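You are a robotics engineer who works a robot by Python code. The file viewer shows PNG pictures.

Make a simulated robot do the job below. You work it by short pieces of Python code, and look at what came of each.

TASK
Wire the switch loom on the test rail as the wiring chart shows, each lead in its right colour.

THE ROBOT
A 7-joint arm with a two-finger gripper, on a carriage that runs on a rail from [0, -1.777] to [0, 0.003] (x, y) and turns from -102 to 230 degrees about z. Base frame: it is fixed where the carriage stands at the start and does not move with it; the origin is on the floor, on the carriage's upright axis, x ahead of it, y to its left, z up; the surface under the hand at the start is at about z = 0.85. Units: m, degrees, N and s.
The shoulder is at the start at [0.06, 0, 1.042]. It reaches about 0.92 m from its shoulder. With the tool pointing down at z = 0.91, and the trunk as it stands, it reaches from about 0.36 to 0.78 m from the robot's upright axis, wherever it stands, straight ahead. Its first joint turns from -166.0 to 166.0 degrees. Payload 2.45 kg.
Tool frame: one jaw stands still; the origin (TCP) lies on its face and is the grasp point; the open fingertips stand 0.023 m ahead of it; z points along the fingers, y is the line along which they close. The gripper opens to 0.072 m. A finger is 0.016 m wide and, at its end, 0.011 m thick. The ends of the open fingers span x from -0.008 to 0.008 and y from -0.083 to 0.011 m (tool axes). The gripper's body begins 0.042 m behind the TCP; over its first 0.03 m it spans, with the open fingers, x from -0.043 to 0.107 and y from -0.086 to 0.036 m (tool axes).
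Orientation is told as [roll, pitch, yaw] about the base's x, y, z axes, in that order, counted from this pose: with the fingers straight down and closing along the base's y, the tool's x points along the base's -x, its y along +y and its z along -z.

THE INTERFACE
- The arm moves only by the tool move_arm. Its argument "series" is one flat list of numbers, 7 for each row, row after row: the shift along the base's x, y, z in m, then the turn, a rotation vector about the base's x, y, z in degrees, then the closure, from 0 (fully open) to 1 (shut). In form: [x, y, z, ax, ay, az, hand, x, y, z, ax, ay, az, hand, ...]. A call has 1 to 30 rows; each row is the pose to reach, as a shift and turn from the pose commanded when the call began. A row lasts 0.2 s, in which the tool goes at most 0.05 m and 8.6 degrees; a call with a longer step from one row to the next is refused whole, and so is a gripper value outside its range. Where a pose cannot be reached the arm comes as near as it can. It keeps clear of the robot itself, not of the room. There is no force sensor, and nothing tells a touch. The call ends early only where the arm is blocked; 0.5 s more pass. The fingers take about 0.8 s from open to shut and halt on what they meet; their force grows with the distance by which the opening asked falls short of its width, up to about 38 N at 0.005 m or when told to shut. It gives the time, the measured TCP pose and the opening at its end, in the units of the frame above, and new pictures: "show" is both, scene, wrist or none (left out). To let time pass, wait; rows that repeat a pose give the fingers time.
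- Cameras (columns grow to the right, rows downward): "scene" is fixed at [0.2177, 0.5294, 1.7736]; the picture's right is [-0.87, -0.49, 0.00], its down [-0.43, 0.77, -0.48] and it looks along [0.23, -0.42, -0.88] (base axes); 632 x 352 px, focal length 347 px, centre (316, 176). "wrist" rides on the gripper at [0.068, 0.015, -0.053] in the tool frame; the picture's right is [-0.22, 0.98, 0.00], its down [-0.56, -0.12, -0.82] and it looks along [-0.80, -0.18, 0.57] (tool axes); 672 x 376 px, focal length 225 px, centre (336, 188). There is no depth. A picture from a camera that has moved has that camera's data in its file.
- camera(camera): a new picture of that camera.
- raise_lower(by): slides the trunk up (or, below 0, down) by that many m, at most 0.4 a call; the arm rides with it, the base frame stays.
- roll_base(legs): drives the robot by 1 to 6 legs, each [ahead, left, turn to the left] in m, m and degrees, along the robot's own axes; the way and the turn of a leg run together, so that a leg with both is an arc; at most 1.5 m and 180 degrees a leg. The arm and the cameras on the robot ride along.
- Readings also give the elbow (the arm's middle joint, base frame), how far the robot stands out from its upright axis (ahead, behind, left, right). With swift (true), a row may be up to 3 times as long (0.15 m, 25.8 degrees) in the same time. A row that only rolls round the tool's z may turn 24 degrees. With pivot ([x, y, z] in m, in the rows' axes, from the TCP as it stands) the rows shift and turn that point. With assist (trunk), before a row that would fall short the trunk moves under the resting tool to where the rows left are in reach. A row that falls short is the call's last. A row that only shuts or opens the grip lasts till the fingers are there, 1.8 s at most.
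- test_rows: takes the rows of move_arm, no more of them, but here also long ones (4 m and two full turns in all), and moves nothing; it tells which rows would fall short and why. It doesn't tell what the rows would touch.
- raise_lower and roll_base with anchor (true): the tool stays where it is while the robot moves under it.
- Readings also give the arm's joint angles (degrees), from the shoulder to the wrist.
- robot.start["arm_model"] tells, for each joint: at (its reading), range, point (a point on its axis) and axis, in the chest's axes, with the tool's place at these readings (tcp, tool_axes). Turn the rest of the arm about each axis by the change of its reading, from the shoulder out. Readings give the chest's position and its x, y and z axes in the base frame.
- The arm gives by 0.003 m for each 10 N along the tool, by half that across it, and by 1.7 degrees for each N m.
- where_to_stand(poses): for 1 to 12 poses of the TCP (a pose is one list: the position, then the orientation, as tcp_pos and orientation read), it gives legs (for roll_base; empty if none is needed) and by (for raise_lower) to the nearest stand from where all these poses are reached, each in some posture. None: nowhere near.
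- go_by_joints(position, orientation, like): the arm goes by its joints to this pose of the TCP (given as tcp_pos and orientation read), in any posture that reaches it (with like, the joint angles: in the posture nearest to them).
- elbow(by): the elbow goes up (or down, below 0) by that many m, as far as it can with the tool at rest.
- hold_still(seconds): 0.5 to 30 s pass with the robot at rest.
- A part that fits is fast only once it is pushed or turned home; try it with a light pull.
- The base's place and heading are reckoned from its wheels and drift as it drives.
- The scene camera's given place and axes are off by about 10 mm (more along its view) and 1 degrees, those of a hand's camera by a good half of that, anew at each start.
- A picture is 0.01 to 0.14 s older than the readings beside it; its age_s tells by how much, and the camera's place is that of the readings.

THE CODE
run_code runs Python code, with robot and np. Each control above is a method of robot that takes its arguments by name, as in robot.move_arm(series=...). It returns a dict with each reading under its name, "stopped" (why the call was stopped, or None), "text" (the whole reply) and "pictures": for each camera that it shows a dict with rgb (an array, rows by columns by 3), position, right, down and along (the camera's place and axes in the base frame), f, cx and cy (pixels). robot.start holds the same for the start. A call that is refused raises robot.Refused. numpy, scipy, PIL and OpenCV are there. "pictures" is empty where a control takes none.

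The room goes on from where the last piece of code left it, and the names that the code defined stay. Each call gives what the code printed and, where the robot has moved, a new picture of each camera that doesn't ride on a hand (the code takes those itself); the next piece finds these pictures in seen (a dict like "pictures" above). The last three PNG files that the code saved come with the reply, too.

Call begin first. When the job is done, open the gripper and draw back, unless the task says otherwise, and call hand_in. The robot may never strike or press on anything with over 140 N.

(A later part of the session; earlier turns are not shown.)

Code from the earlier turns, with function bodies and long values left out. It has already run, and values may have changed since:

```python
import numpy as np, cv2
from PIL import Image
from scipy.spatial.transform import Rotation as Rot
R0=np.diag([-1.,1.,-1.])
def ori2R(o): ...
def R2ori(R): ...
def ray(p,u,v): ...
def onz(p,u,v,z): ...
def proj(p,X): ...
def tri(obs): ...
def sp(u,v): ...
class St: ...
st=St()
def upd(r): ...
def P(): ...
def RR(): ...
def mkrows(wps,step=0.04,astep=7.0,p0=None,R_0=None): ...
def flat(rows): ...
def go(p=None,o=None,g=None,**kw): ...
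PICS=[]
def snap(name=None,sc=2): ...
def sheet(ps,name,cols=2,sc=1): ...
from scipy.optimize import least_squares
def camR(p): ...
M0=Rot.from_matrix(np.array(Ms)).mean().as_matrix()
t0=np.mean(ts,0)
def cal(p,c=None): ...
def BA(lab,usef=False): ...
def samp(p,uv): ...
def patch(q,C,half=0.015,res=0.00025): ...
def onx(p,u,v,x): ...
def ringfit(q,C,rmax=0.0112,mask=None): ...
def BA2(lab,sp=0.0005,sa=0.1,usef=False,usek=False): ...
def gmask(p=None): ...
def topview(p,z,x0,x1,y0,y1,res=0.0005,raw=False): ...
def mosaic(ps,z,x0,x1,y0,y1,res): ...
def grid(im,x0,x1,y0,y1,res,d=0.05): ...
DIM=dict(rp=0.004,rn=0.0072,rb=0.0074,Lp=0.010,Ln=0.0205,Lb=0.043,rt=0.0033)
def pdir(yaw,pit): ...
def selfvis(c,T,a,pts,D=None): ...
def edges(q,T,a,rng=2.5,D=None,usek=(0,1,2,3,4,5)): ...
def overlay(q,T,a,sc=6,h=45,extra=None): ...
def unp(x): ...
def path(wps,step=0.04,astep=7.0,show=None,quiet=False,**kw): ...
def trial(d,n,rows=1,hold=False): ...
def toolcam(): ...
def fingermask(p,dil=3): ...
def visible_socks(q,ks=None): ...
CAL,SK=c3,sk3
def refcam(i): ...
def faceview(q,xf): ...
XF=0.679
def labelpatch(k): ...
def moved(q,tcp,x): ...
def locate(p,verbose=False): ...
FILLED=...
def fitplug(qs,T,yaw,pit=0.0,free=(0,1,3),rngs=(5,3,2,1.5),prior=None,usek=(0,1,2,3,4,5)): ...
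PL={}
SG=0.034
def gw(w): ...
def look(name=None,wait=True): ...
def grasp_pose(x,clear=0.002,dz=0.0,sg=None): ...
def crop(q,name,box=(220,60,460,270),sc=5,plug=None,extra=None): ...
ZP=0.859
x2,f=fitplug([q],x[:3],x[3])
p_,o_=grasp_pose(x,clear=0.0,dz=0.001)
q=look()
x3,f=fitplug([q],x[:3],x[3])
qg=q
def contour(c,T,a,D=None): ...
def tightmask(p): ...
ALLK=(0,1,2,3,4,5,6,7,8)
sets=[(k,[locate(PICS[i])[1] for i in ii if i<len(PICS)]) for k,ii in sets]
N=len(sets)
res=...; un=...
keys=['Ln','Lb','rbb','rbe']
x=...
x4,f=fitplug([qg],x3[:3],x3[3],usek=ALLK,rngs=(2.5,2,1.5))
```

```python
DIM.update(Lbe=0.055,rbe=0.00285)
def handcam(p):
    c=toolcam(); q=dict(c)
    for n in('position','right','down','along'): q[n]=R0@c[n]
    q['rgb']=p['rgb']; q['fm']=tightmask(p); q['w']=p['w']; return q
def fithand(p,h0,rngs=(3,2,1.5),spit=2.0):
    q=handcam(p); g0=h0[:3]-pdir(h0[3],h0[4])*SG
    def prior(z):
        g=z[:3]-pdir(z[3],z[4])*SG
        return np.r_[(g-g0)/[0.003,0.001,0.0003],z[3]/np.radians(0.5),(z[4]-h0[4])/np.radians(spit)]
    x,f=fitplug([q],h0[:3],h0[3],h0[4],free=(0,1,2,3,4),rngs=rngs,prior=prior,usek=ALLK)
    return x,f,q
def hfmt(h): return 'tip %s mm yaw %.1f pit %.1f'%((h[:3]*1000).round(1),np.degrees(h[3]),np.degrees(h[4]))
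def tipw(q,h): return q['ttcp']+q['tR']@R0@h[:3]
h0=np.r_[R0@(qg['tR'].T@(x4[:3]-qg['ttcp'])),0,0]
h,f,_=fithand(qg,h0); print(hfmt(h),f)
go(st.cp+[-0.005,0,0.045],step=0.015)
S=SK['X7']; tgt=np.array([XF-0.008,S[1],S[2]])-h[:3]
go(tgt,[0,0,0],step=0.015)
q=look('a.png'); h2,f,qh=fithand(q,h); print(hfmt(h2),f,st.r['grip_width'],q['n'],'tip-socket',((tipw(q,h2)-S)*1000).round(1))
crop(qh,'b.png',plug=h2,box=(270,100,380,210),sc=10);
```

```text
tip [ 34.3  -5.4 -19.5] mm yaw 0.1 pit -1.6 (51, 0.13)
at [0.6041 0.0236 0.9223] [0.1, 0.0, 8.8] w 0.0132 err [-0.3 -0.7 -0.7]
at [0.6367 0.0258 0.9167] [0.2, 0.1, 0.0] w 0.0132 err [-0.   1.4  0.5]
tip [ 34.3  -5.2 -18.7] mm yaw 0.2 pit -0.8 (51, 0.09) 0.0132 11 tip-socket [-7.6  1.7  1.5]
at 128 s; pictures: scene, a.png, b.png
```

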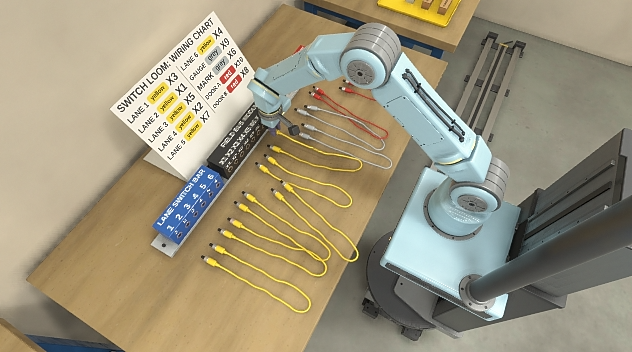

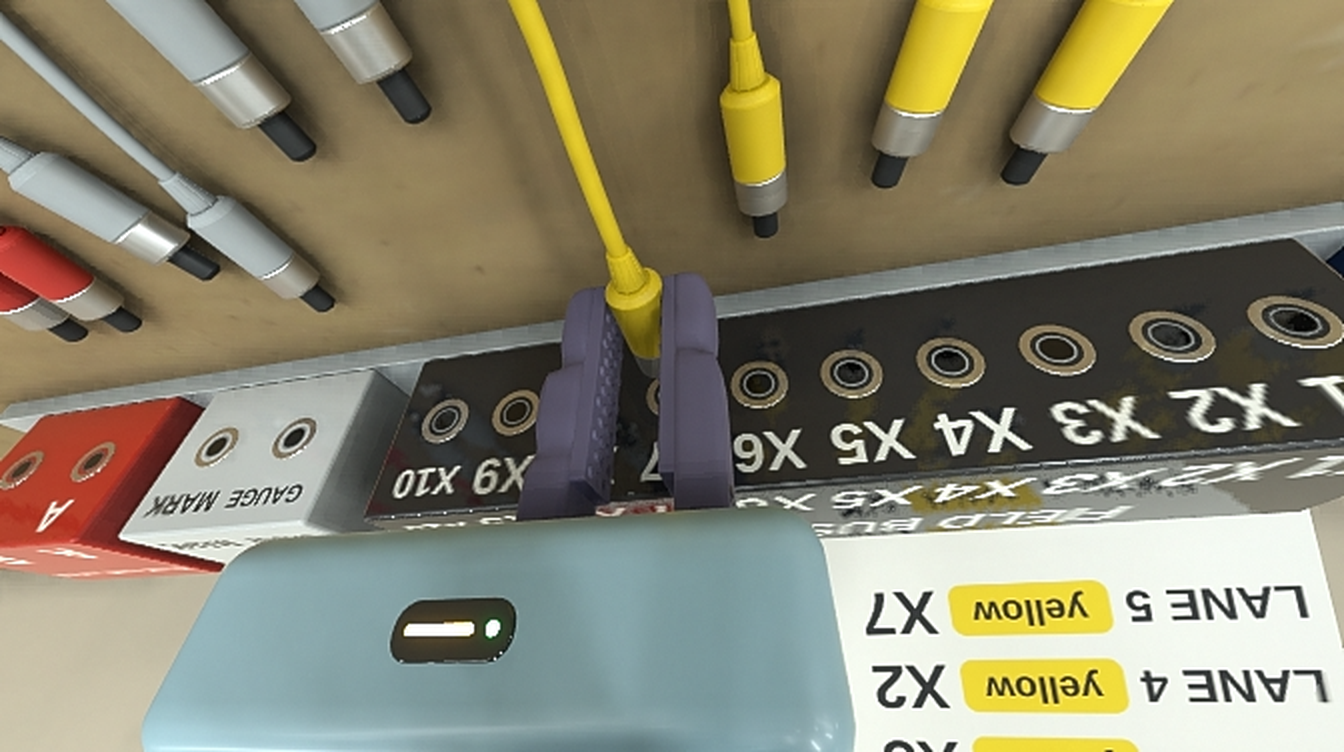

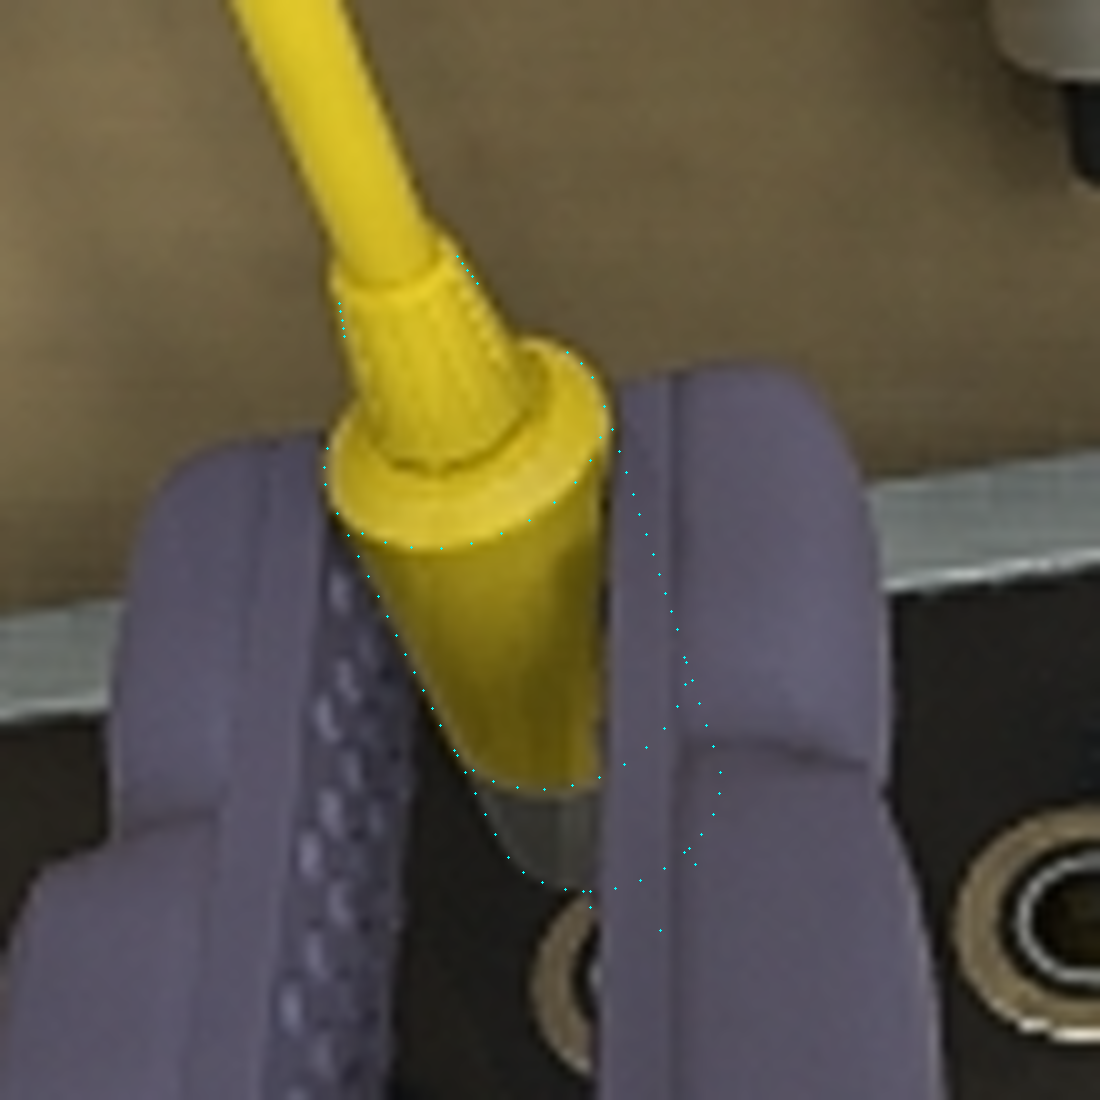

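```python
st.h=h2
def meas(S,label=''):
    q=look(); h,f,qh=fithand(q,st.h,rngs=(2.5,1.5)); st.qh=qh; st.hm=h
    e=tipw(q,h)-np.array([XF,S[1],S[2]])
    print(label,'tip-sock',(e*1000).round(1),'tcp-cmd',((q['ttcp']-st.cp)*1000).round(1),'ori',R2ori(q['tR']).round(1),hfmt(h),f,'n',q['n'],'w',st.r['grip_width'])
    return e
def align(S,gap=0.002,tol=0.0006,nmax=8):
    bs=[]
    for i in range(nmax):
        e=meas(S,'align')
        bs.append(e-st.cp)
        if i>0 and np.hypot(e[1],e[2])<tol and abs(e[0]+gap)<0.0013: break
        tgt=np.array([-gap,0,0])-np.mean(bs,0)
        if i==0: tgt[0]-=0.001
        if np.linalg.norm(tgt-st.cp)<0.0008: go(tgt+[-0.0015,0,0],quiet=True)
        go(tgt,quiet=True,step=0.004)
    st.bias=np.mean(bs,0)
    return e
def cmd_for(depth): return np.array([depth,0,0])-st.bias
e=align(S)
go(cmd_for(0.004),quiet=True,step=0.003); e=meas(S,'in4')
crop(st.q,'a.png');
```

```text
align tip-sock [-8.1  1.8  1.8] tcp-cmd [0.1 1.4 0.8] ori [ 0.1  0.  -0. ] tip [ 34.2  -5.1 -18.4] mm yaw 0.4 pit -0.5 (51, 0.1) n 10 w 0.0132
align tip-sock [-4.6  0.6 -3.4] tcp-cmd [-1.4  1.8 -3. ] ori [0.2 0.1 0. ] tip [ 34.1  -4.8 -17.9] mm yaw 0.6 pit -0.0 (51, 0.11) n 11 w 0.0132
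align tip-sock [-1.2 -2.3 -0.1] tcp-cmd [ 0.1 -0.6 -1.1] ori [0.2 0.  0. ] tip [ 34.1  -5.1 -18.3] mm yaw 0.3 pit -0.4 (51, 0.11) n 12 w 0.0132
align tip-sock [-3.4 -1.1 -0.1] tcp-cmd [-1.8 -0.1 -1.1] ori [ 0.1  0.  -0. ] tip [ 34.1  -5.1 -18.3] mm yaw 0.2 pit -0.5 (51, 0.11) n 9 w 0.0132
align tip-sock [-1.1 -1.7 -0.4] tcp-cmd [ 0.  -1.  -1.6] ori [ 0.1  0.  -0. ] tip [ 34.1  -5.1 -18.2] mm yaw 0.3 pit -0.3 (51, 0.12) n 11 w 0.0132
align tip-sock [-2.4  0.4  0.9] tcp-cmd [-1.   0.8 -0.3] ori [ 0.1  0.1 -0. ] tip [ 34.2  -5.1 -18.2] mm yaw 0.2 pit -0.4 (51, 0.11) n 9 w 0.0132
align tip-sock [-2.2 -0.4  1.9] tcp-cmd [-0.8  0.1  0.8] ori [ 0.1  0.1 -0. ] tip [ 34.1  -5.1 -18.2] mm yaw 0.2 pit -0.4 (51, 0.11) n 11 w 0.0132
align tip-sock [-2.3 -0.9  1.2] tcp-cmd [-1.  -0.5  0.3] ori [ 0.1  0.1 -0. ] tip [ 34.2  -5.1 -18.1] mm yaw 0.3 pit -0.2 (51, 0.1) n 10 w 0.0132
in4 tip-sock [ 3.7 -0.4  0.4] tcp-cmd [-0.9 -0.3 -0.9] ori [ 0.1  0.3 -0.1] tip [ 34.1  -4.8 -17.4] mm yaw 0.5 pit 0.4 (51, 0.11) n 11 w 0.0132
at 140 s; pictures: scene, a.png
```

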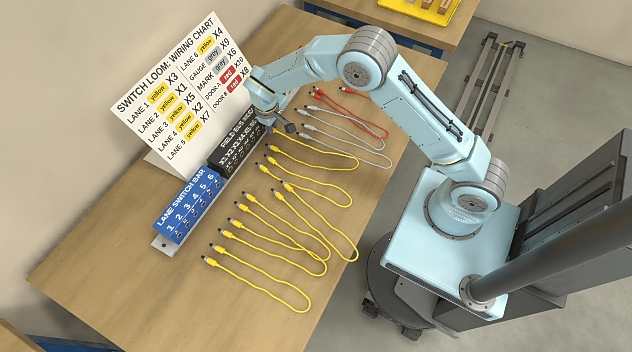

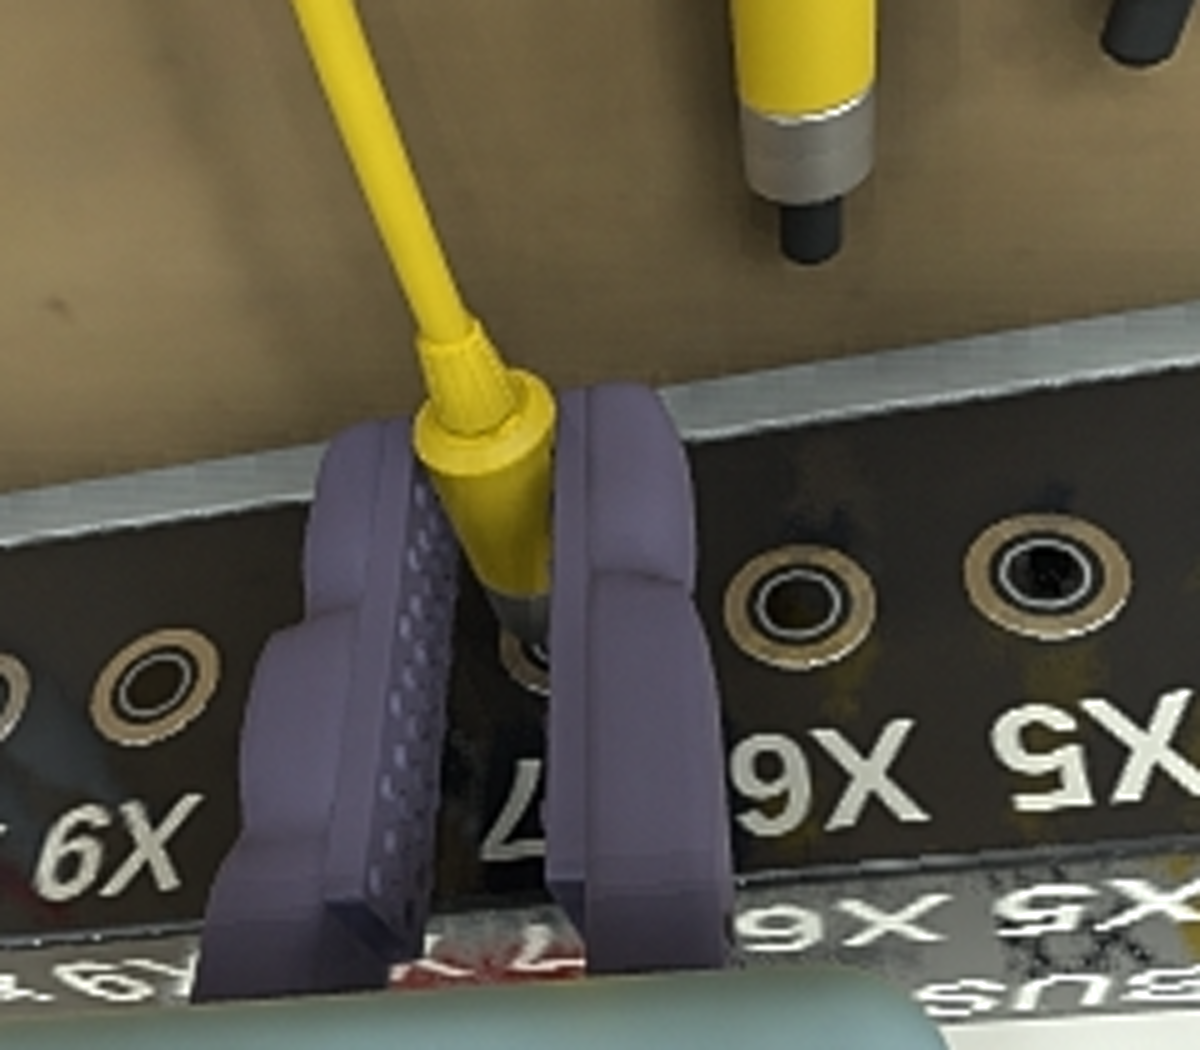

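```python
for d in (0.008,0.011,0.013,0.015):
    go(cmd_for(d),quiet=True,step=0.002); e=meas(S,'in%d'%(d*1000))
crop(st.q,'a.png');
```

```text
in8 tip-sock [ 7.2 -1.3  1.2] tcp-cmd [-1.2 -1.1  0.1] ori [ 0.1  0.5 -0.2] tip [ 34.   -4.8 -17.5] mm yaw 0.4 pit 0.2 (51, 0.12) n 12 w 0.0132
in11 tip-sock [6.8 1.1 0.5] tcp-cmd [-4.6  1.2 -0.6] ori [ 0.2  0.6 -0.2] tip [ 34.   -4.9 -17.4] mm yaw 0.4 pit 0.4 (51, 0.11) n 12 w 0.0132
in13 tip-sock [ 9.8 -0.8  0.6] tcp-cmd [-4.1 -0.6 -0.5] ori [ 0.2  0.5 -0.1] tip [ 34.4  -5.  -17.4] mm yaw 0.4 pit 0.8 (51, 0.15) n 13 w 0.0132
in15 tip-sock [10.5  1.   0.3] tcp-cmd [-5.7  1.3 -0.8] ori [ 0.2  0.6 -0.2] tip [ 34.7  -5.1 -17.3] mm yaw 0.4 pit 1.2 (51, 0.16) n 13 w 0.0132
at 144 s; pictures: scene, a.png
```

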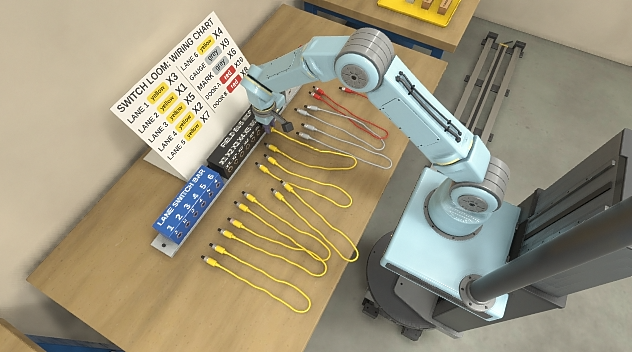

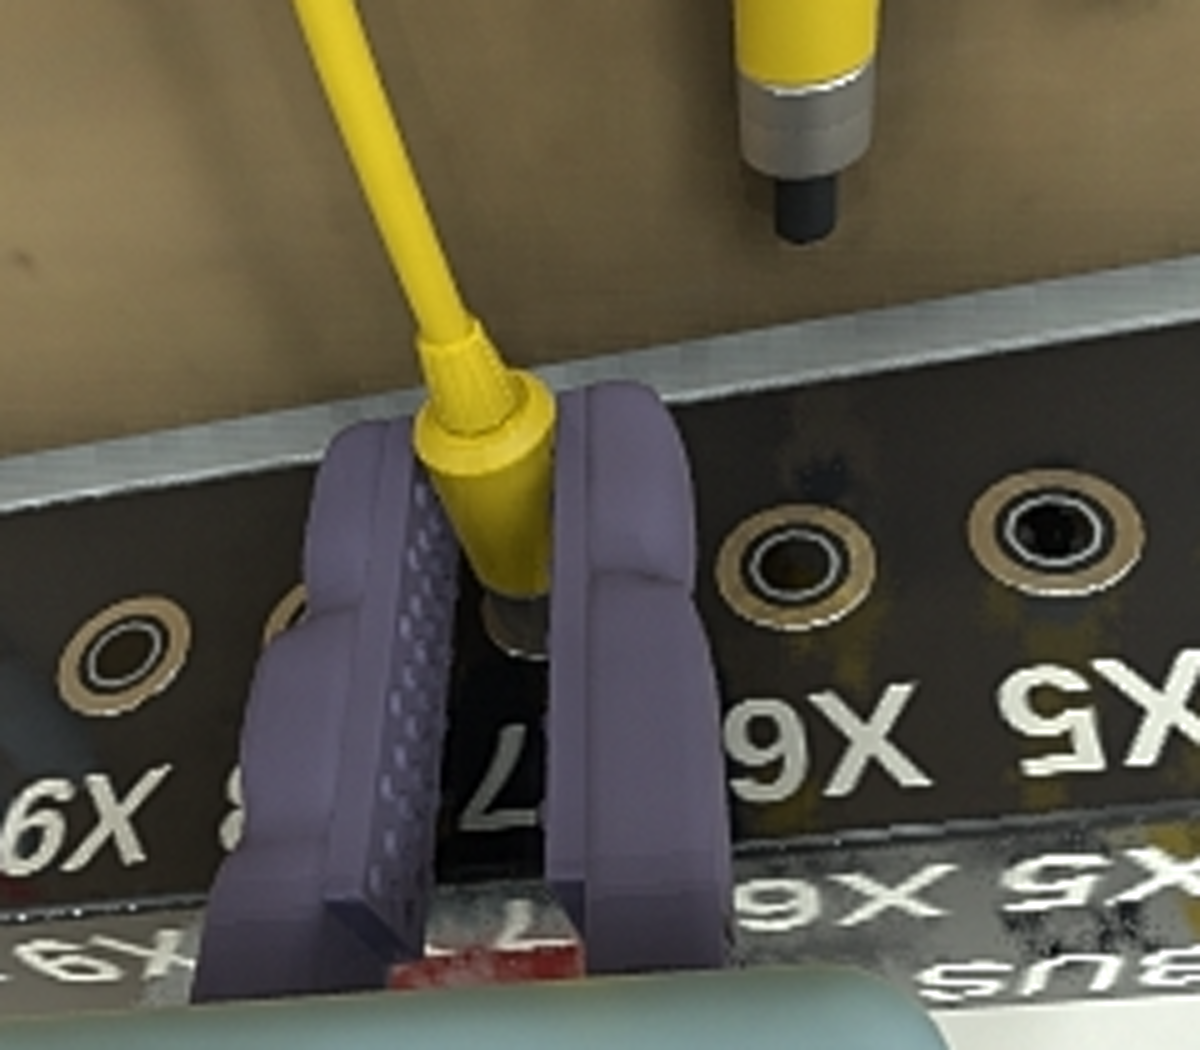

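```python
for d in (0.017,0.019):
    go(cmd_for(d),quiet=True,step=0.002); e=meas(S,'in%d'%(d*1000))
crop(st.q,'a.png');
go(cmd_for(0.012),quiet=True,step=0.003); e=meas(S,'relax12')
```

```text
in17 tip-sock [12.9  1.   1. ] tcp-cmd [-5.4  1.6 -0.1] ori [ 0.2  0.9 -0.4] tip [ 34.9  -5.1 -17.3] mm yaw 0.4 pit 1.5 (51, 0.2) n 11 w 0.0132
in19 tip-sock [12.3  1.4  0.6] tcp-cmd [-7.6  1.8 -0.5] ori [ 0.2  1.  -0.4] tip [ 34.6  -5.  -17.2] mm yaw 0.5 pit 1.3 (51, 0.17) n 13 w 0.0132
relax12 tip-sock [12.2  1.2  0.4] tcp-cmd [-1.   1.4 -0.9] ori [0.2 0.3 0. ] tip [ 34.6  -5.1 -17.5] mm yaw 0.3 pit 0.9 (51, 0.15) n 13 w 0.0132
at 148 s; pictures: scene, a.png
```

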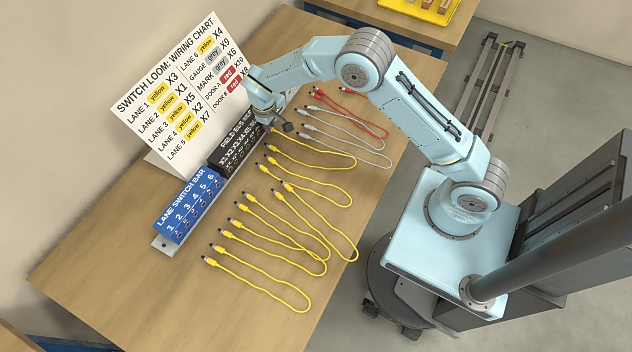

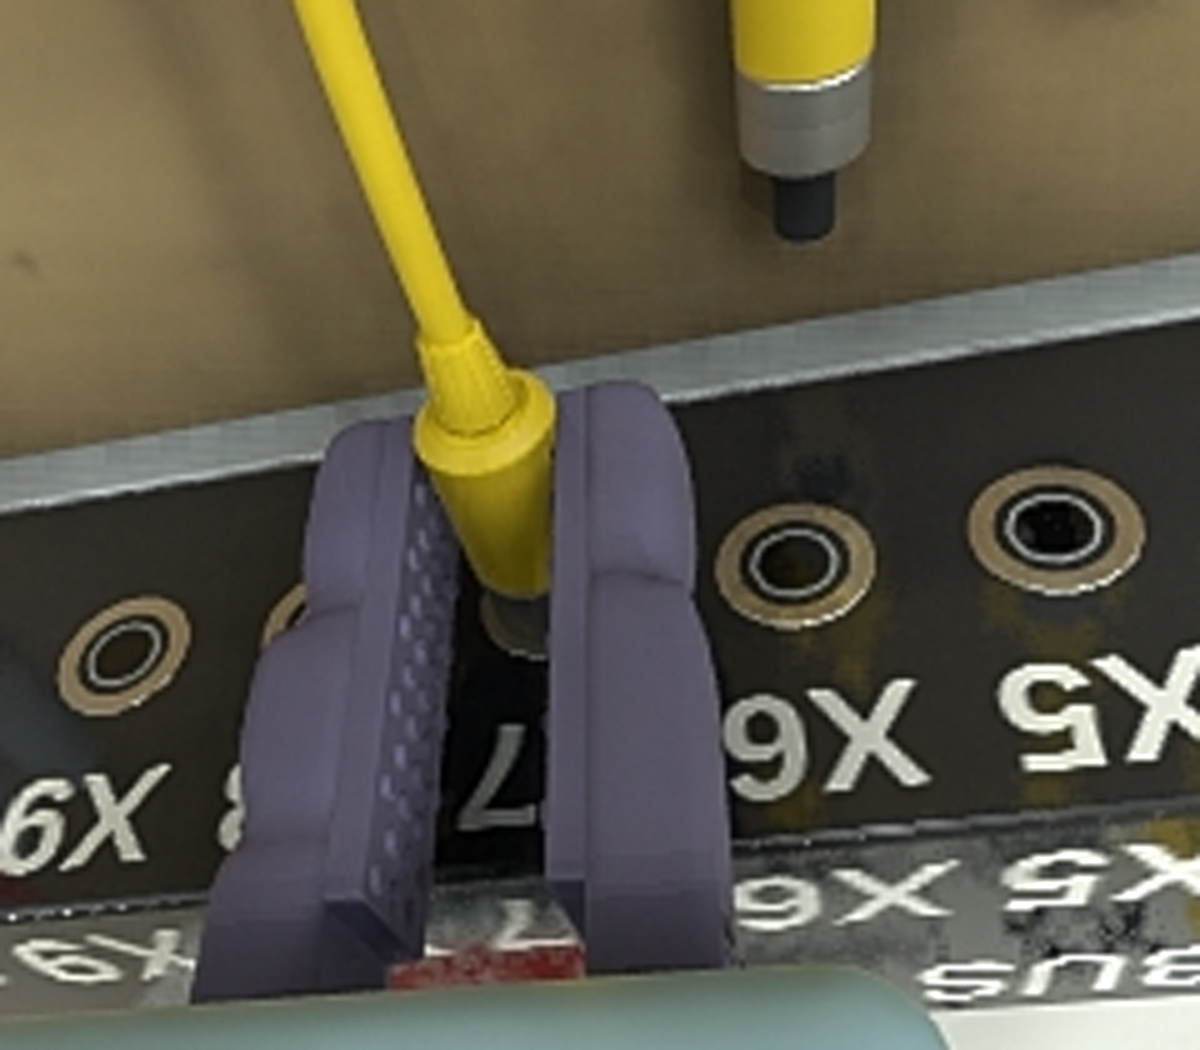

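```python
for d in (0.0105,0.0095):
    go(cmd_for(d),quiet=True,step=0.002); e=meas(S,'pull%.1f'%(d*1000))
go(cmd_for(0.018),quiet=True,step=0.003); e=meas(S,'in18')
go(cmd_for(0.013),quiet=True,step=0.003); e=meas(S,'relax13')
```

```text
pull10.5 tip-sock [10.8  0.5  0.7] tcp-cmd [-0.9  0.8 -0.6] ori [0.2 0.1 0.1] tip [ 34.7  -5.1 -17.5] mm yaw 0.3 pit 1.0 (51, 0.17) n 13 w 0.0132
pull9.5 tip-sock [11.7  1.2  0.5] tcp-cmd [ 1.   1.3 -0.9] ori [ 0.2 -0.1  0.2] tip [ 34.5  -5.1 -17.5] mm yaw 0.3 pit 0.8 (51, 0.16) n 13 w 0.0132
in18 tip-sock [12.7 -0.4  0.6] tcp-cmd [-6.3 -0.  -0.5] ori [ 0.3  0.9 -0.3] tip [ 34.7  -5.1 -17.3] mm yaw 0.4 pit 1.2 (51, 0.17) n 13 w 0.0132
relax13 tip-sock [10.9  0.6  0.6] tcp-cmd [-3.3  0.9 -0.7] ori [ 0.2  0.4 -0. ] tip [ 34.7  -5.1 -17.3] mm yaw 0.4 pit 1.3 (51, 0.17) n 13 w 0.0132
at 152 s; pictures: scene
```

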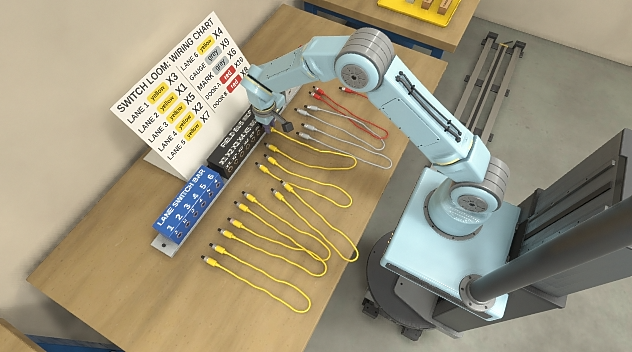

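```python
ts=np.array([(camR(p)@M0.T).T@(p['position']-p['tcp']) for p in PICS]); print(ts.mean(0),ts.std(0),t0)
t0=ts.mean(0)
def fixq(p):
    x,q=locate(p)
    q['tR']=camR(q)@camR(toolcam()).T
    q['ttcp']=q['position']-q['tR']@toolcam()['position']
    return q
def look(name=None,wait=True):
    if wait: upd(robot.hold_still(seconds=0.5))
    p=snap(name); p['cp']=st.cp.copy(); st.q=fixq(p); return st.q
for p in PICS[59:]:
    q=fixq(p); h,f,_=fithand(p,st.h,rngs=(2.5,1.5))
    print(p['id'],((tipw(q,h)-[XF,S[1],S[2]])*1000).round(1),'tcp',(q['ttcp']*1000).round(1),'read-vis',((p['tcp']-q['ttcp'])*1000).round(1),hfmt(h))
```

```text
[ 0.0688  0.0163 -0.0535] [0.0008 0.0008 0.0008] [ 0.0689  0.0165 -0.0535]
59 [-9.   0.9  0. ] tcp [635.8  25.1 915.2] read-vis [0.5 0.7 1.4] tip [ 34.2  -5.3 -18.4] mm yaw 0.4 pit -0.5
60 [-9.1  0.9  0. ] tcp [635.8  25.1 915.2] read-vis [0.5 0.6 1.4] tip [ 34.2  -5.2 -18.4] mm yaw 0.4 pit -0.5
61 [-3.3 -1.7 -1. ] tcp [641.6  22.3 913.8] read-vis [-0.6  1.6 -1.1] tip [ 34.1  -5.  -17.9] mm yaw 0.6 pit -0.1
62 [-2.2 -2.6 -0.1] tcp [642.6  21.6 914.9] read-vis [ 1.3 -0.2 -0.8] tip [ 34.1  -5.2 -18.3] mm yaw 0.3 pit -0.4
63 [-2.7 -1.  -0.2] tcp [642.2  23.2 914.9] read-vis [ 0.4 -0.  -0.1] tip [ 34.1  -5.3 -18.3] mm yaw 0.2 pit -0.5
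64 [-1.3 -1.4 -0.3] tcp [643.5  22.8 914.7] read-vis [ 1.1 -0.   0.3] tip [ 34.2  -5.2 -18.2] mm yaw 0.3 pit -0.3
65 [-1.8 -0.5  0.5] tcp [643.   23.7 915.5] read-vis [-0.7  0.9  0.3] tip [ 34.2  -5.3 -18.2] mm yaw 0.2 pit -0.3
66 [-1.4 -1.4  1.3] tcp [643.5  22.9 916.4] read-vis [-0.6  1.1  0.7] tip [ 34.1  -5.4 -18.3] mm yaw 0.1 pit -0.5
67 [-1.5 -1.3  0.3] tcp [643.4  22.9 915.2] read-vis [-0.2 -0.3  0.8] tip [ 34.1  -5.3 -18.1] mm yaw 0.2 pit -0.3
68 [3.1 0.3 1.3] tcp [648.1  24.2 915.7] read-vis [ 0.5  0.6 -1. ] tip [ 34.1  -5.  -17.4] mm yaw 0.5 pit 0.4
69 [5.7 0.2 1.1] tcp [650.8  24.3 915.7] read-vis [ 0.9 -1.6 -0.3] tip [ 34.   -5.  -17.6] mm yaw 0.4 pit 0.1
70 [7.2 0.2 1.3] tcp [652.4  24.3 915.8] read-vis [-0.1 -0.3 -0.7] tip [ 34.1  -5.1 -17.4] mm yaw 0.4 pit 0.4
71 [10.2  0.1  1.2] tcp [654.9  24.2 915.7] read-vis [-0.7 -0.5 -1.2] tip [ 34.4  -5.1 -17.4] mm yaw 0.4 pit 0.8
72 [11.9  0.1  1.2] tcp [656.4  24.3 915.7] read-vis [-0.3  0.6 -0.5] tip [ 34.6  -5.1 -17.4] mm yaw 0.5 pit 1.0
73 [11.9  0.2  1.1] tcp [656.7  24.4 915.8] read-vis [-0.3  0.6 -0.5] tip [ 34.5  -5.1 -17.3] mm yaw 0.6 pit 1.0
74 [11.9  0.2  1.2] tcp [656.8  24.4 915.8] read-vis [-0.3  0.7 -0.4] tip [ 34.4  -5.  -17.3] mm yaw 0.6 pit 1.0
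75 [12.   0.1  1. ] tcp [656.5  24.1 915.5] read-vis [-0.3  0.7 -0.5] tip [ 34.5  -5.1 -17.6] mm yaw 0.5 pit 0.7
76 [12.   0.1  1.1] tcp [656.5  24.1 915.4] read-vis [-0.3  0.8 -0.4] tip [ 34.5  -5.2 -17.5] mm yaw 0.4 pit 0.9
77 [11.9  0.   1.1] tcp [656.4  24.1 915.3] read-vis [-0.3  0.7 -0.5] tip [ 34.5  -5.3 -17.5] mm yaw 0.3 pit 0.7
78 [11.9  0.2  1. ] tcp [656.8  24.2 915.8] read-vis [-0.3  0.8 -0.5] tip [ 34.4  -5.1 -17.4] mm yaw 0.5 pit 0.8
79 [12.1  0.1  1.2] tcp [656.7  24.2 915.5] read-vis [-0.4  0.7 -0.4] tip [ 34.5  -5.1 -17.3] mm yaw 0.5 pit 1.0
at 152 s; pictures: none, as the robot has not moved
```

```python
qg=fixq(PICS[58]); qg['fm']=tightmask(qg)
x4,f=fitplug([qg],x3[:3],x3[3],usek=ALLK,rngs=(2.5,2,1.5)); print('in hand at grasp',R0@qg['tR'].T@(x4[:3]-qg['ttcp']), 'in socket', R0@st.q['tR'].T@(np.array([XF+0.012,S[1],S[2]])-st.q['ttcp']))
def release():
    go(g=gw(0.0185),quiet=True)
    go(st.cp+[0,0.0012,0],quiet=True)
    go(st.cp+[0,0,0.02],quiet=True,step=0.007)
    go(st.cp+[-0.02,0,0.03],quiet=True,step=0.02)
release(); FILLED.add('X7')
def survey(ys,name='a.png',xs=0.57,z=1.0,pit=35,B=(0.36,0.72,-0.38,0.54,0.0005),zz=None):
    ps=[]
    for y in ys:
        go([xs,y,z],[0,pit,0],quiet=True); upd(robot.hold_still(seconds=0.5)); ps.append(snap())
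    Image.fromarray(grid(mosaic(ps,zz or ZP,*B),*B)).save(name)
    return ps
go([0.60,0.0,0.97],[0,0,0]); q=look('b.png')
xs,f=fitplug([q],[XF+0.012,S[1],S[2]],0.0,free=(0,),usek=(1,2,5,6,7,8)); print('seated depth',(xs[0]-XF)*1000,f)
crop(q,'c.png',plug=xs,box=(280,40,480,220),sc=5);
```

```text
in hand at grasp [ 0.0345 -0.005  -0.0184] in socket [ 0.0358 -0.0057 -0.018 ]
at [0.6    0.001  0.9704] [0.2, 0.1, -0.1] w 0.0192 err [0.  1.  0.4]
seated depth 12.93649359022886 (53, 0.54)
at 156 s; pictures: scene, b.png, c.png
```

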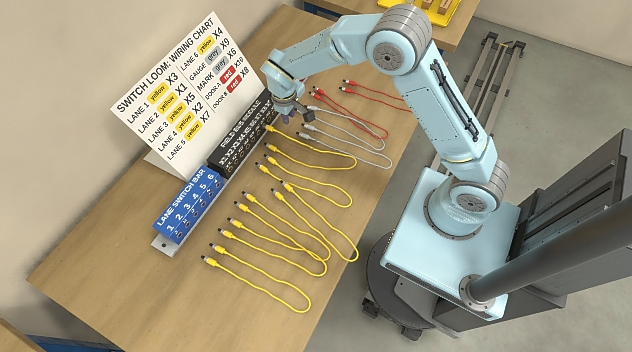

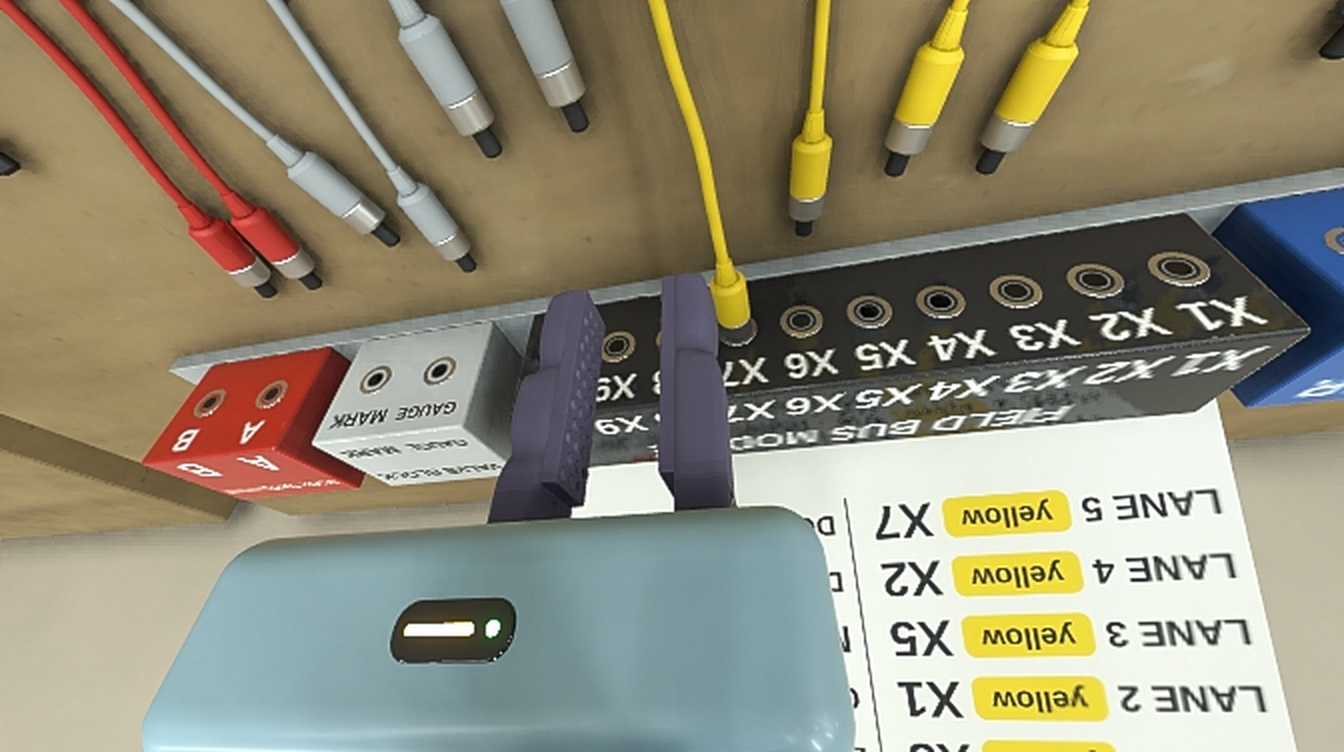

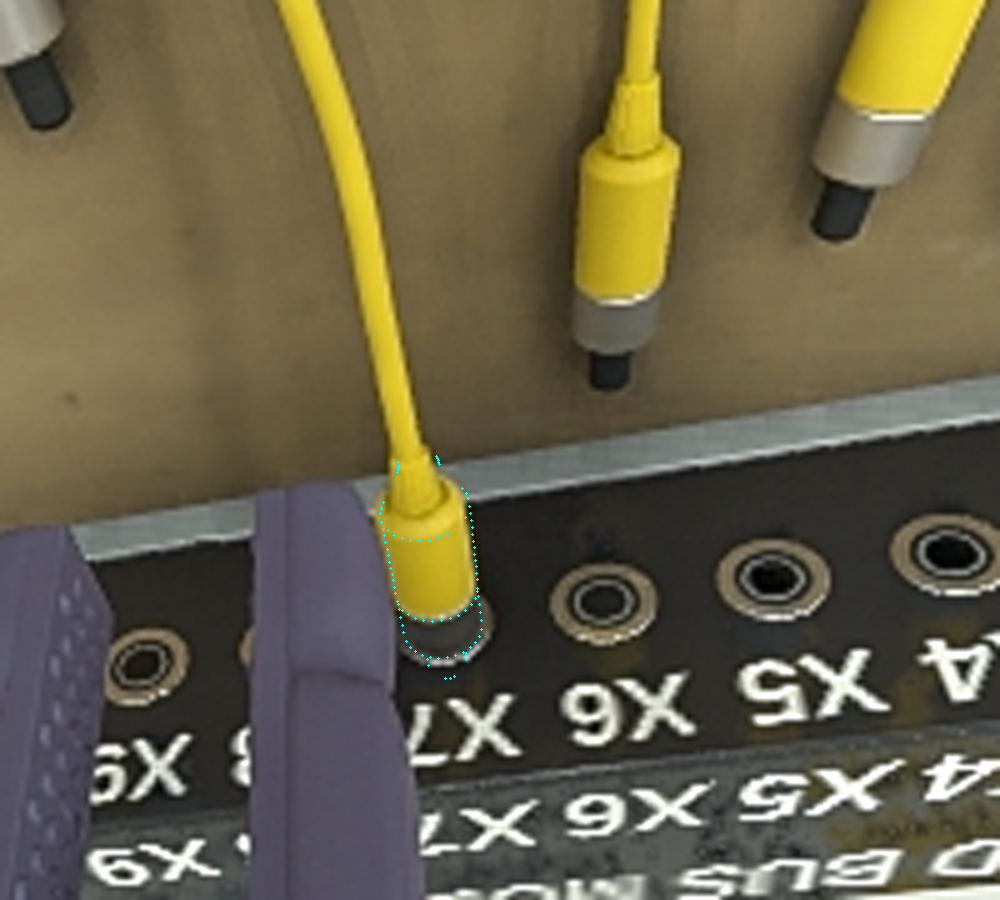

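```python
qs=[q]
for pp,oo in (([0.63,-0.04,0.96],[0,15,0]),([0.63,0.07,0.96],[0,15,0]),([0.66,-0.02,0.985],[0,30,0])):
    go(pp,oo,quiet=True); qs.append(look())
xs,f=fitplug(qs,[XF+0.012,S[1],S[2]],0.0,free=(0,1,2,3,4),usek=(1,2,5,6,7,8)); print((xs[:3]-[XF,S[1],S[2]])*1000,np.degrees(xs[3:]),f,[q['n'] for q in qs])
Image.fromarray(np.hstack([overlay(q,xs[:3],pdir(xs[3],xs[4]),sc=6,h=35) for q in qs])).save('a.png')
go([0.58,0.14,0.97],[0,0,-50],quiet=True); q=look('b.png')
go([0.58,0.14,0.97],[0,0,0],quiet=True)
```

```text
[10.1334 -0.7794  9.0164] [ 0.0654 13.2975] (194, 0.37) [10, 12, 10, 6]
at 166 s; pictures: scene, a.png, b.png
```

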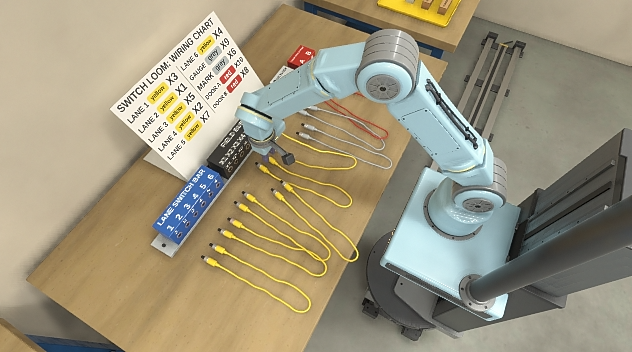

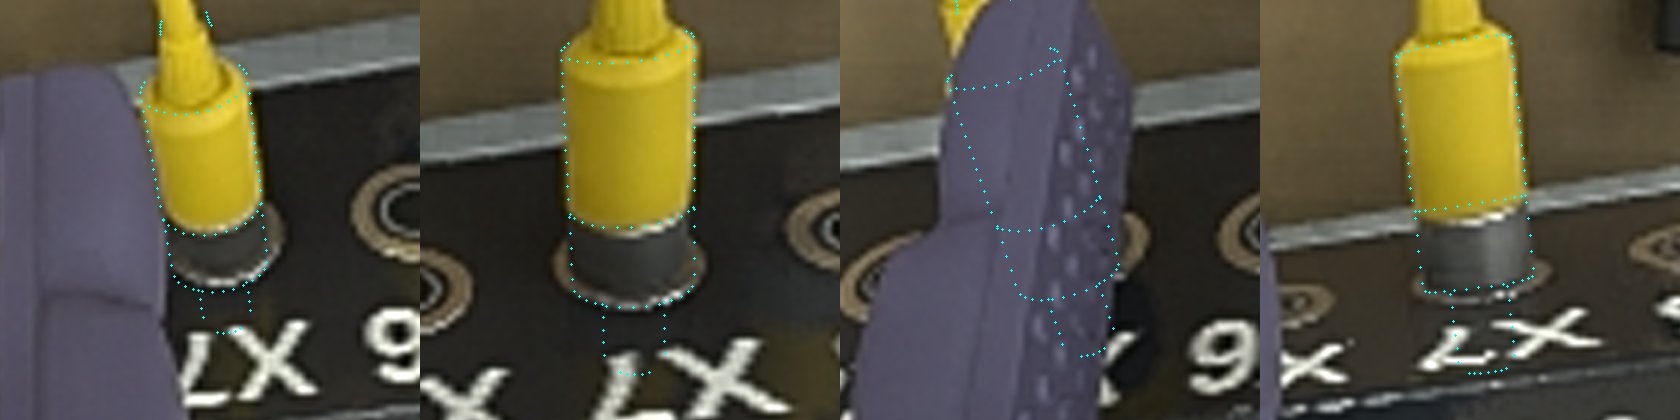

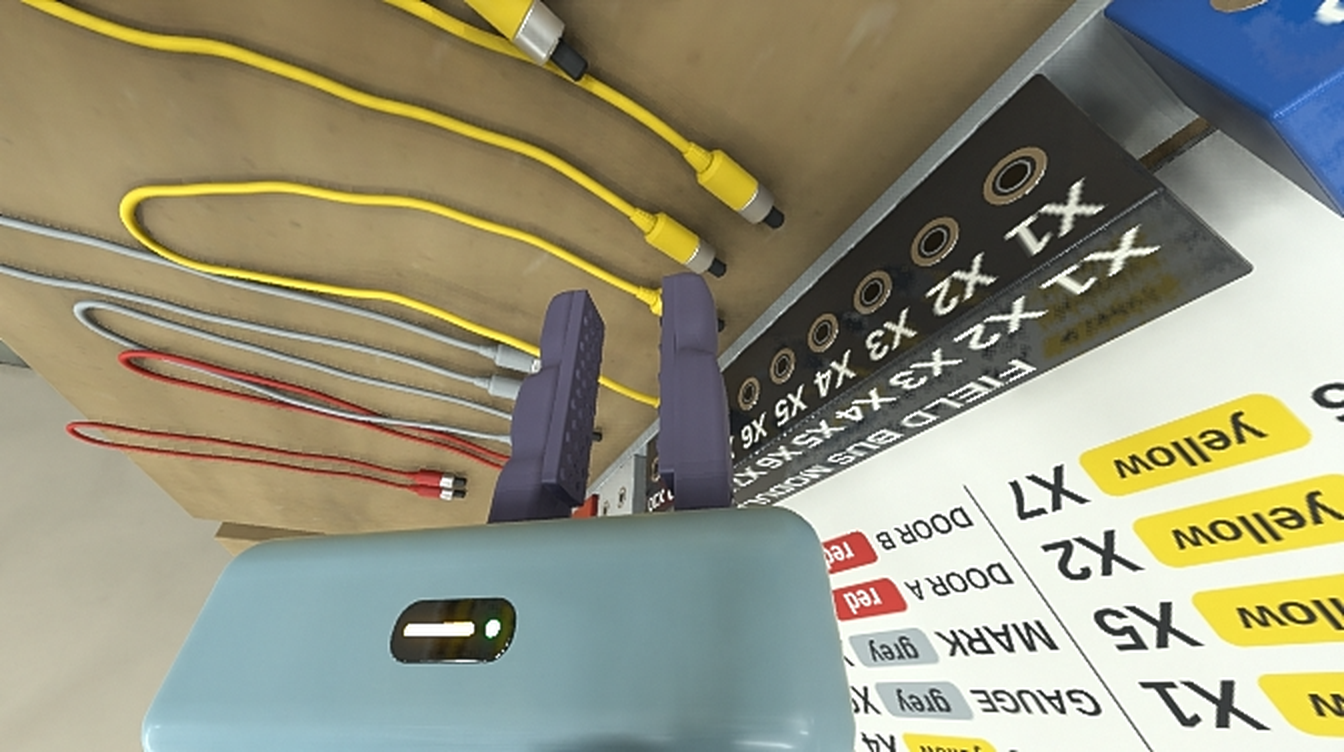

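```python
qq=[qs[0],qs[1],qs[3]]
ims=[]
for free,rng in (((0,),(3,2,1.5)),((0,1,2),(3,2,1.5)),((0,1,2,3,4),(2,1.5,1.5))):
    xs,f=fitplug(qq,[XF+0.012,S[1],S[2]],0.0,free=free,usek=(2,5,6,7,8),rngs=rng); print((xs[:3]-[XF,S[1],S[2]])*1000,np.degrees(xs[3:]),f)
    ims.append(np.hstack([overlay(q,xs[:3],pdir(xs[3],xs[4]),sc=6,h=35) for q in qq]))
Image.fromarray(np.vstack(ims)).save('a.png')
```

```text
[12.6954  0.      0.    ] [0. 0.] (177, 0.73)
[11.6163 -0.8871  1.2206] [0. 0.] (171, 0.33)
[11.6199  0.0234  1.6738] [1.3265 0.8354] (172, 0.17)
at 166 s; pictures: a.png
```

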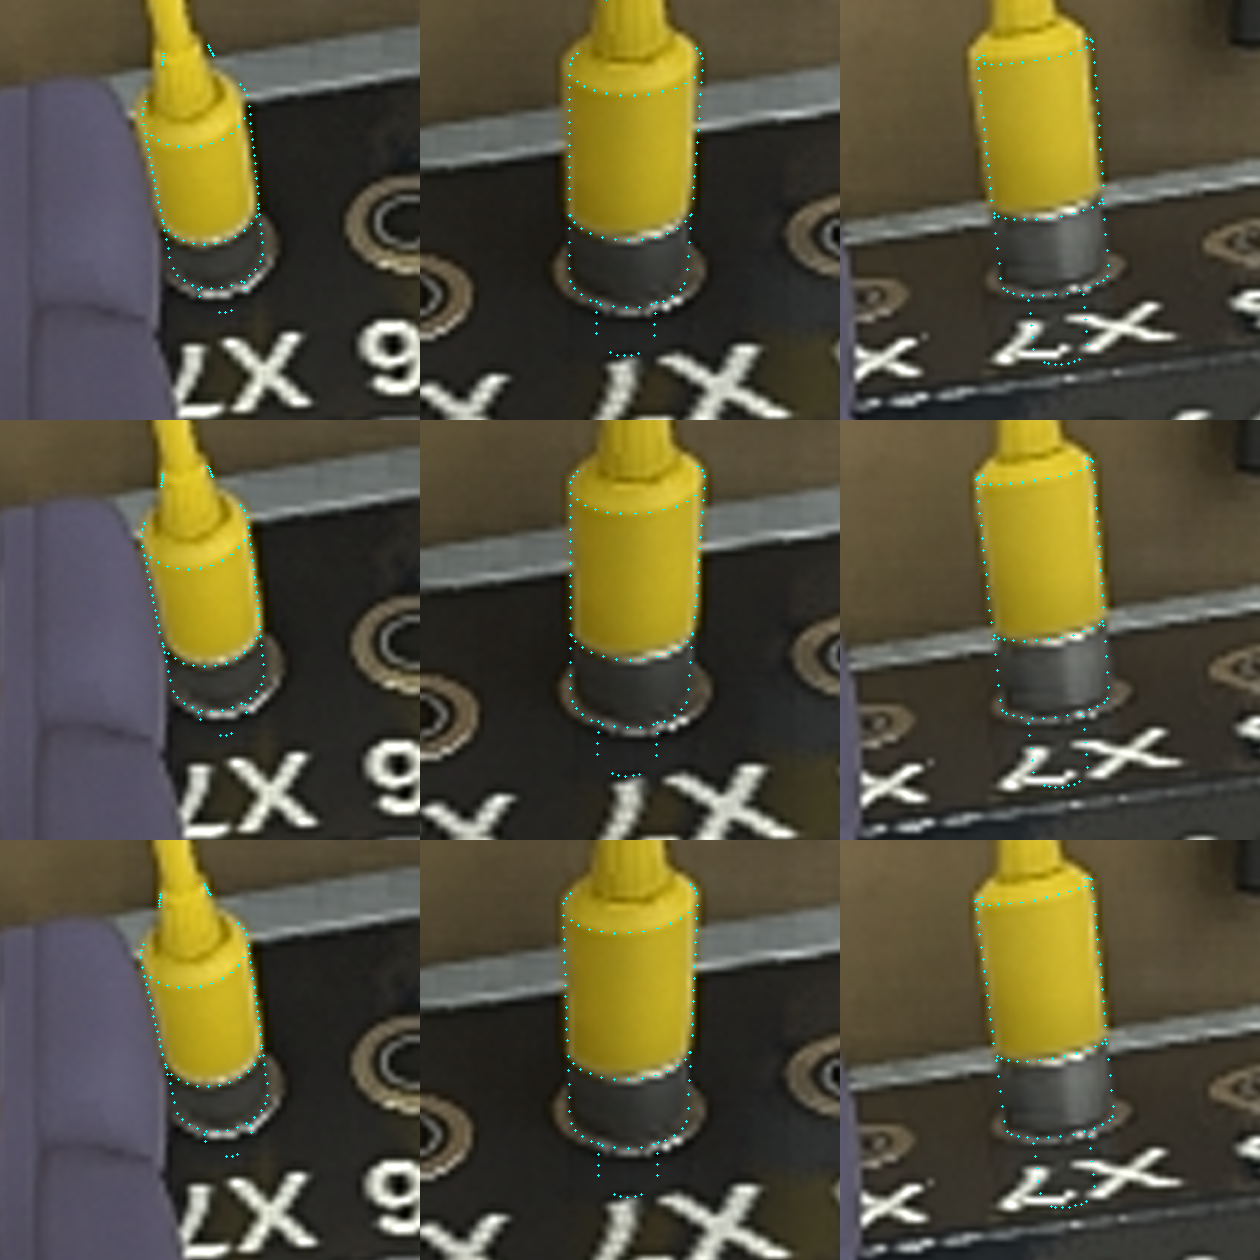

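```python
ZT=0.965
def travel(p,o,z=ZT,g=None,step=0.04):
    g=st.g if g is None else g; Q=ori2R(o); w=[]
    if st.cp[2]<z-0.005: w.append(([st.cp[0],st.cp[1],z],st.cR,st.g,0.025))
    w+= [([p[0],p[1],max(z,p[2])],Q,g,step)]
    if p[2]<z: w.append((p,Q,g,0.025))
    path(w,quiet=True)
def hover(k,w=0.024,name='a.png'):
    x=PL[k]; p_,o_=grasp_pose(x,clear=0.010,dz=0.04)
    travel(p_,o_,g=gw(0.036))
    q=look(); x2,f=fitplug([q],x[:3],x[3],usek=ALLK)
    print('hover',k,'moved',((x2-x)[:2]*1000).round(1),np.degrees(x2[3]-x[3]).round(1),f,'n',q['n'])
    crop(q,name,plug=x2,box=(200,0,480,220),sc=4)
    if f[0]<35 or f[1]>0.4: raise RuntimeError('poor fit')
    PL[k]=x2; return x2
def grab(k,w=0.023,clear=0.0025):
    x=PL[k]; p_,o_=grasp_pose(x,clear=clear,dz=0.022); go(p_,o_,g=gw(w),quiet=True)
    p_,o_=grasp_pose(x,clear=clear,dz=0.001); go(p_,o_,step=0.008,quiet=True)
    for it in range(3):
        q=look(); q['fm']=fingermask(q); x2,f=fitplug([q],x[:3],x[3],usek=ALLK,rngs=(3,2,1.5))
        hh=R0@q['tR'].T@(x2[:3]-q['ttcp'])
        print(' down',(hh*1000).round(1),'dyaw',np.degrees(x2[3]-x[3]).round(1),f,'n',q['n'])
        if f[1]>0.45 or f[0]<25: crop(q,'b.png',plug=x2); raise RuntimeError('poor fit when down')
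        d=np.array([hh[0]-SG,hh[1]+0.0075,hh[2]+0.018])
        if abs(d[0])<0.0016 and abs(d[1])<0.0025 and abs(d[2])<0.0014: break
        go(st.cp+Rot.from_euler('z',x[3]).apply(d*[.8,.8,.7]),quiet=True)
    go(g=1.0,quiet=True)
    q=look(); q['fm']=tightmask(q)
    a=q['tR']@R0@np.array([1.,0,0]); T=q['ttcp']+q['tR']@R0@np.array([hh[0],-0.0051,hh[2]]); T[2]=ZP
    x3,f=fitplug([q],T,np.arctan2(a[1],a[0]),usek=ALLK,rngs=(3,2,1.5),free=(0,1))
    h=np.r_[R0@q['tR'].T@(x3[:3]-q['ttcp']),0,0]; st.h=h; st.zg=st.cp[2]
    print(' held',hfmt(h),f,'w',st.r['grip_width'])
    crop(q,'b.png',plug=x3)
    if not 0.0122<st.r['grip_width']<0.0142 or f[1]>0.45: raise RuntimeError('odd grip')
    return h
def park(k,xy,yaw,lift=0.03):
    x=np.array([xy[0],xy[1],ZP,np.radians(yaw),0]); p_,o_=grasp_pose(x,clear=-0.002,dz=0.001); Q=ori2R(o_)
    path([(st.cp+[0,0,lift],st.cR,1.0,0.015),(p_+[0,0,lift],Q,1.0,0.02),(p_,Q,1.0,0.008)],quiet=True)
    go(g=gw(0.022),quiet=True); go(st.cp+Rot.from_euler('z',x[3]).apply([0,0.003,0]),quiet=True); go(st.cp+[0,0,0.04],step=0.015,quiet=True)
    PL[k]=x
print(robot.test_rows(series=flat([(np.array([0.55,0.53,0.877]),ori2R([0,0,12]),0),(np.array([0.55,0.535,0.965]),ori2R([0,0,12]),0)]))['text'])
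hover('Y1a'); grab('Y1a')
```

```text
every row is in reach
hover Y1a moved [-0.5 -0. ] 0.2 (98, 0.13) n 1
 down [ 33.2 -10.3 -18.1] dyaw -0.0 (78, 0.14) n 0
 down [ 34.7  -8.6 -18.3] dyaw 0.1 (68, 0.12) n 0
 held tip [ 34.5  -5.6 -18. ] mm yaw 0.0 pit 0.0 (51, 0.17) w 0.0132
at 173 s; pictures: scene, a.png, b.png
```

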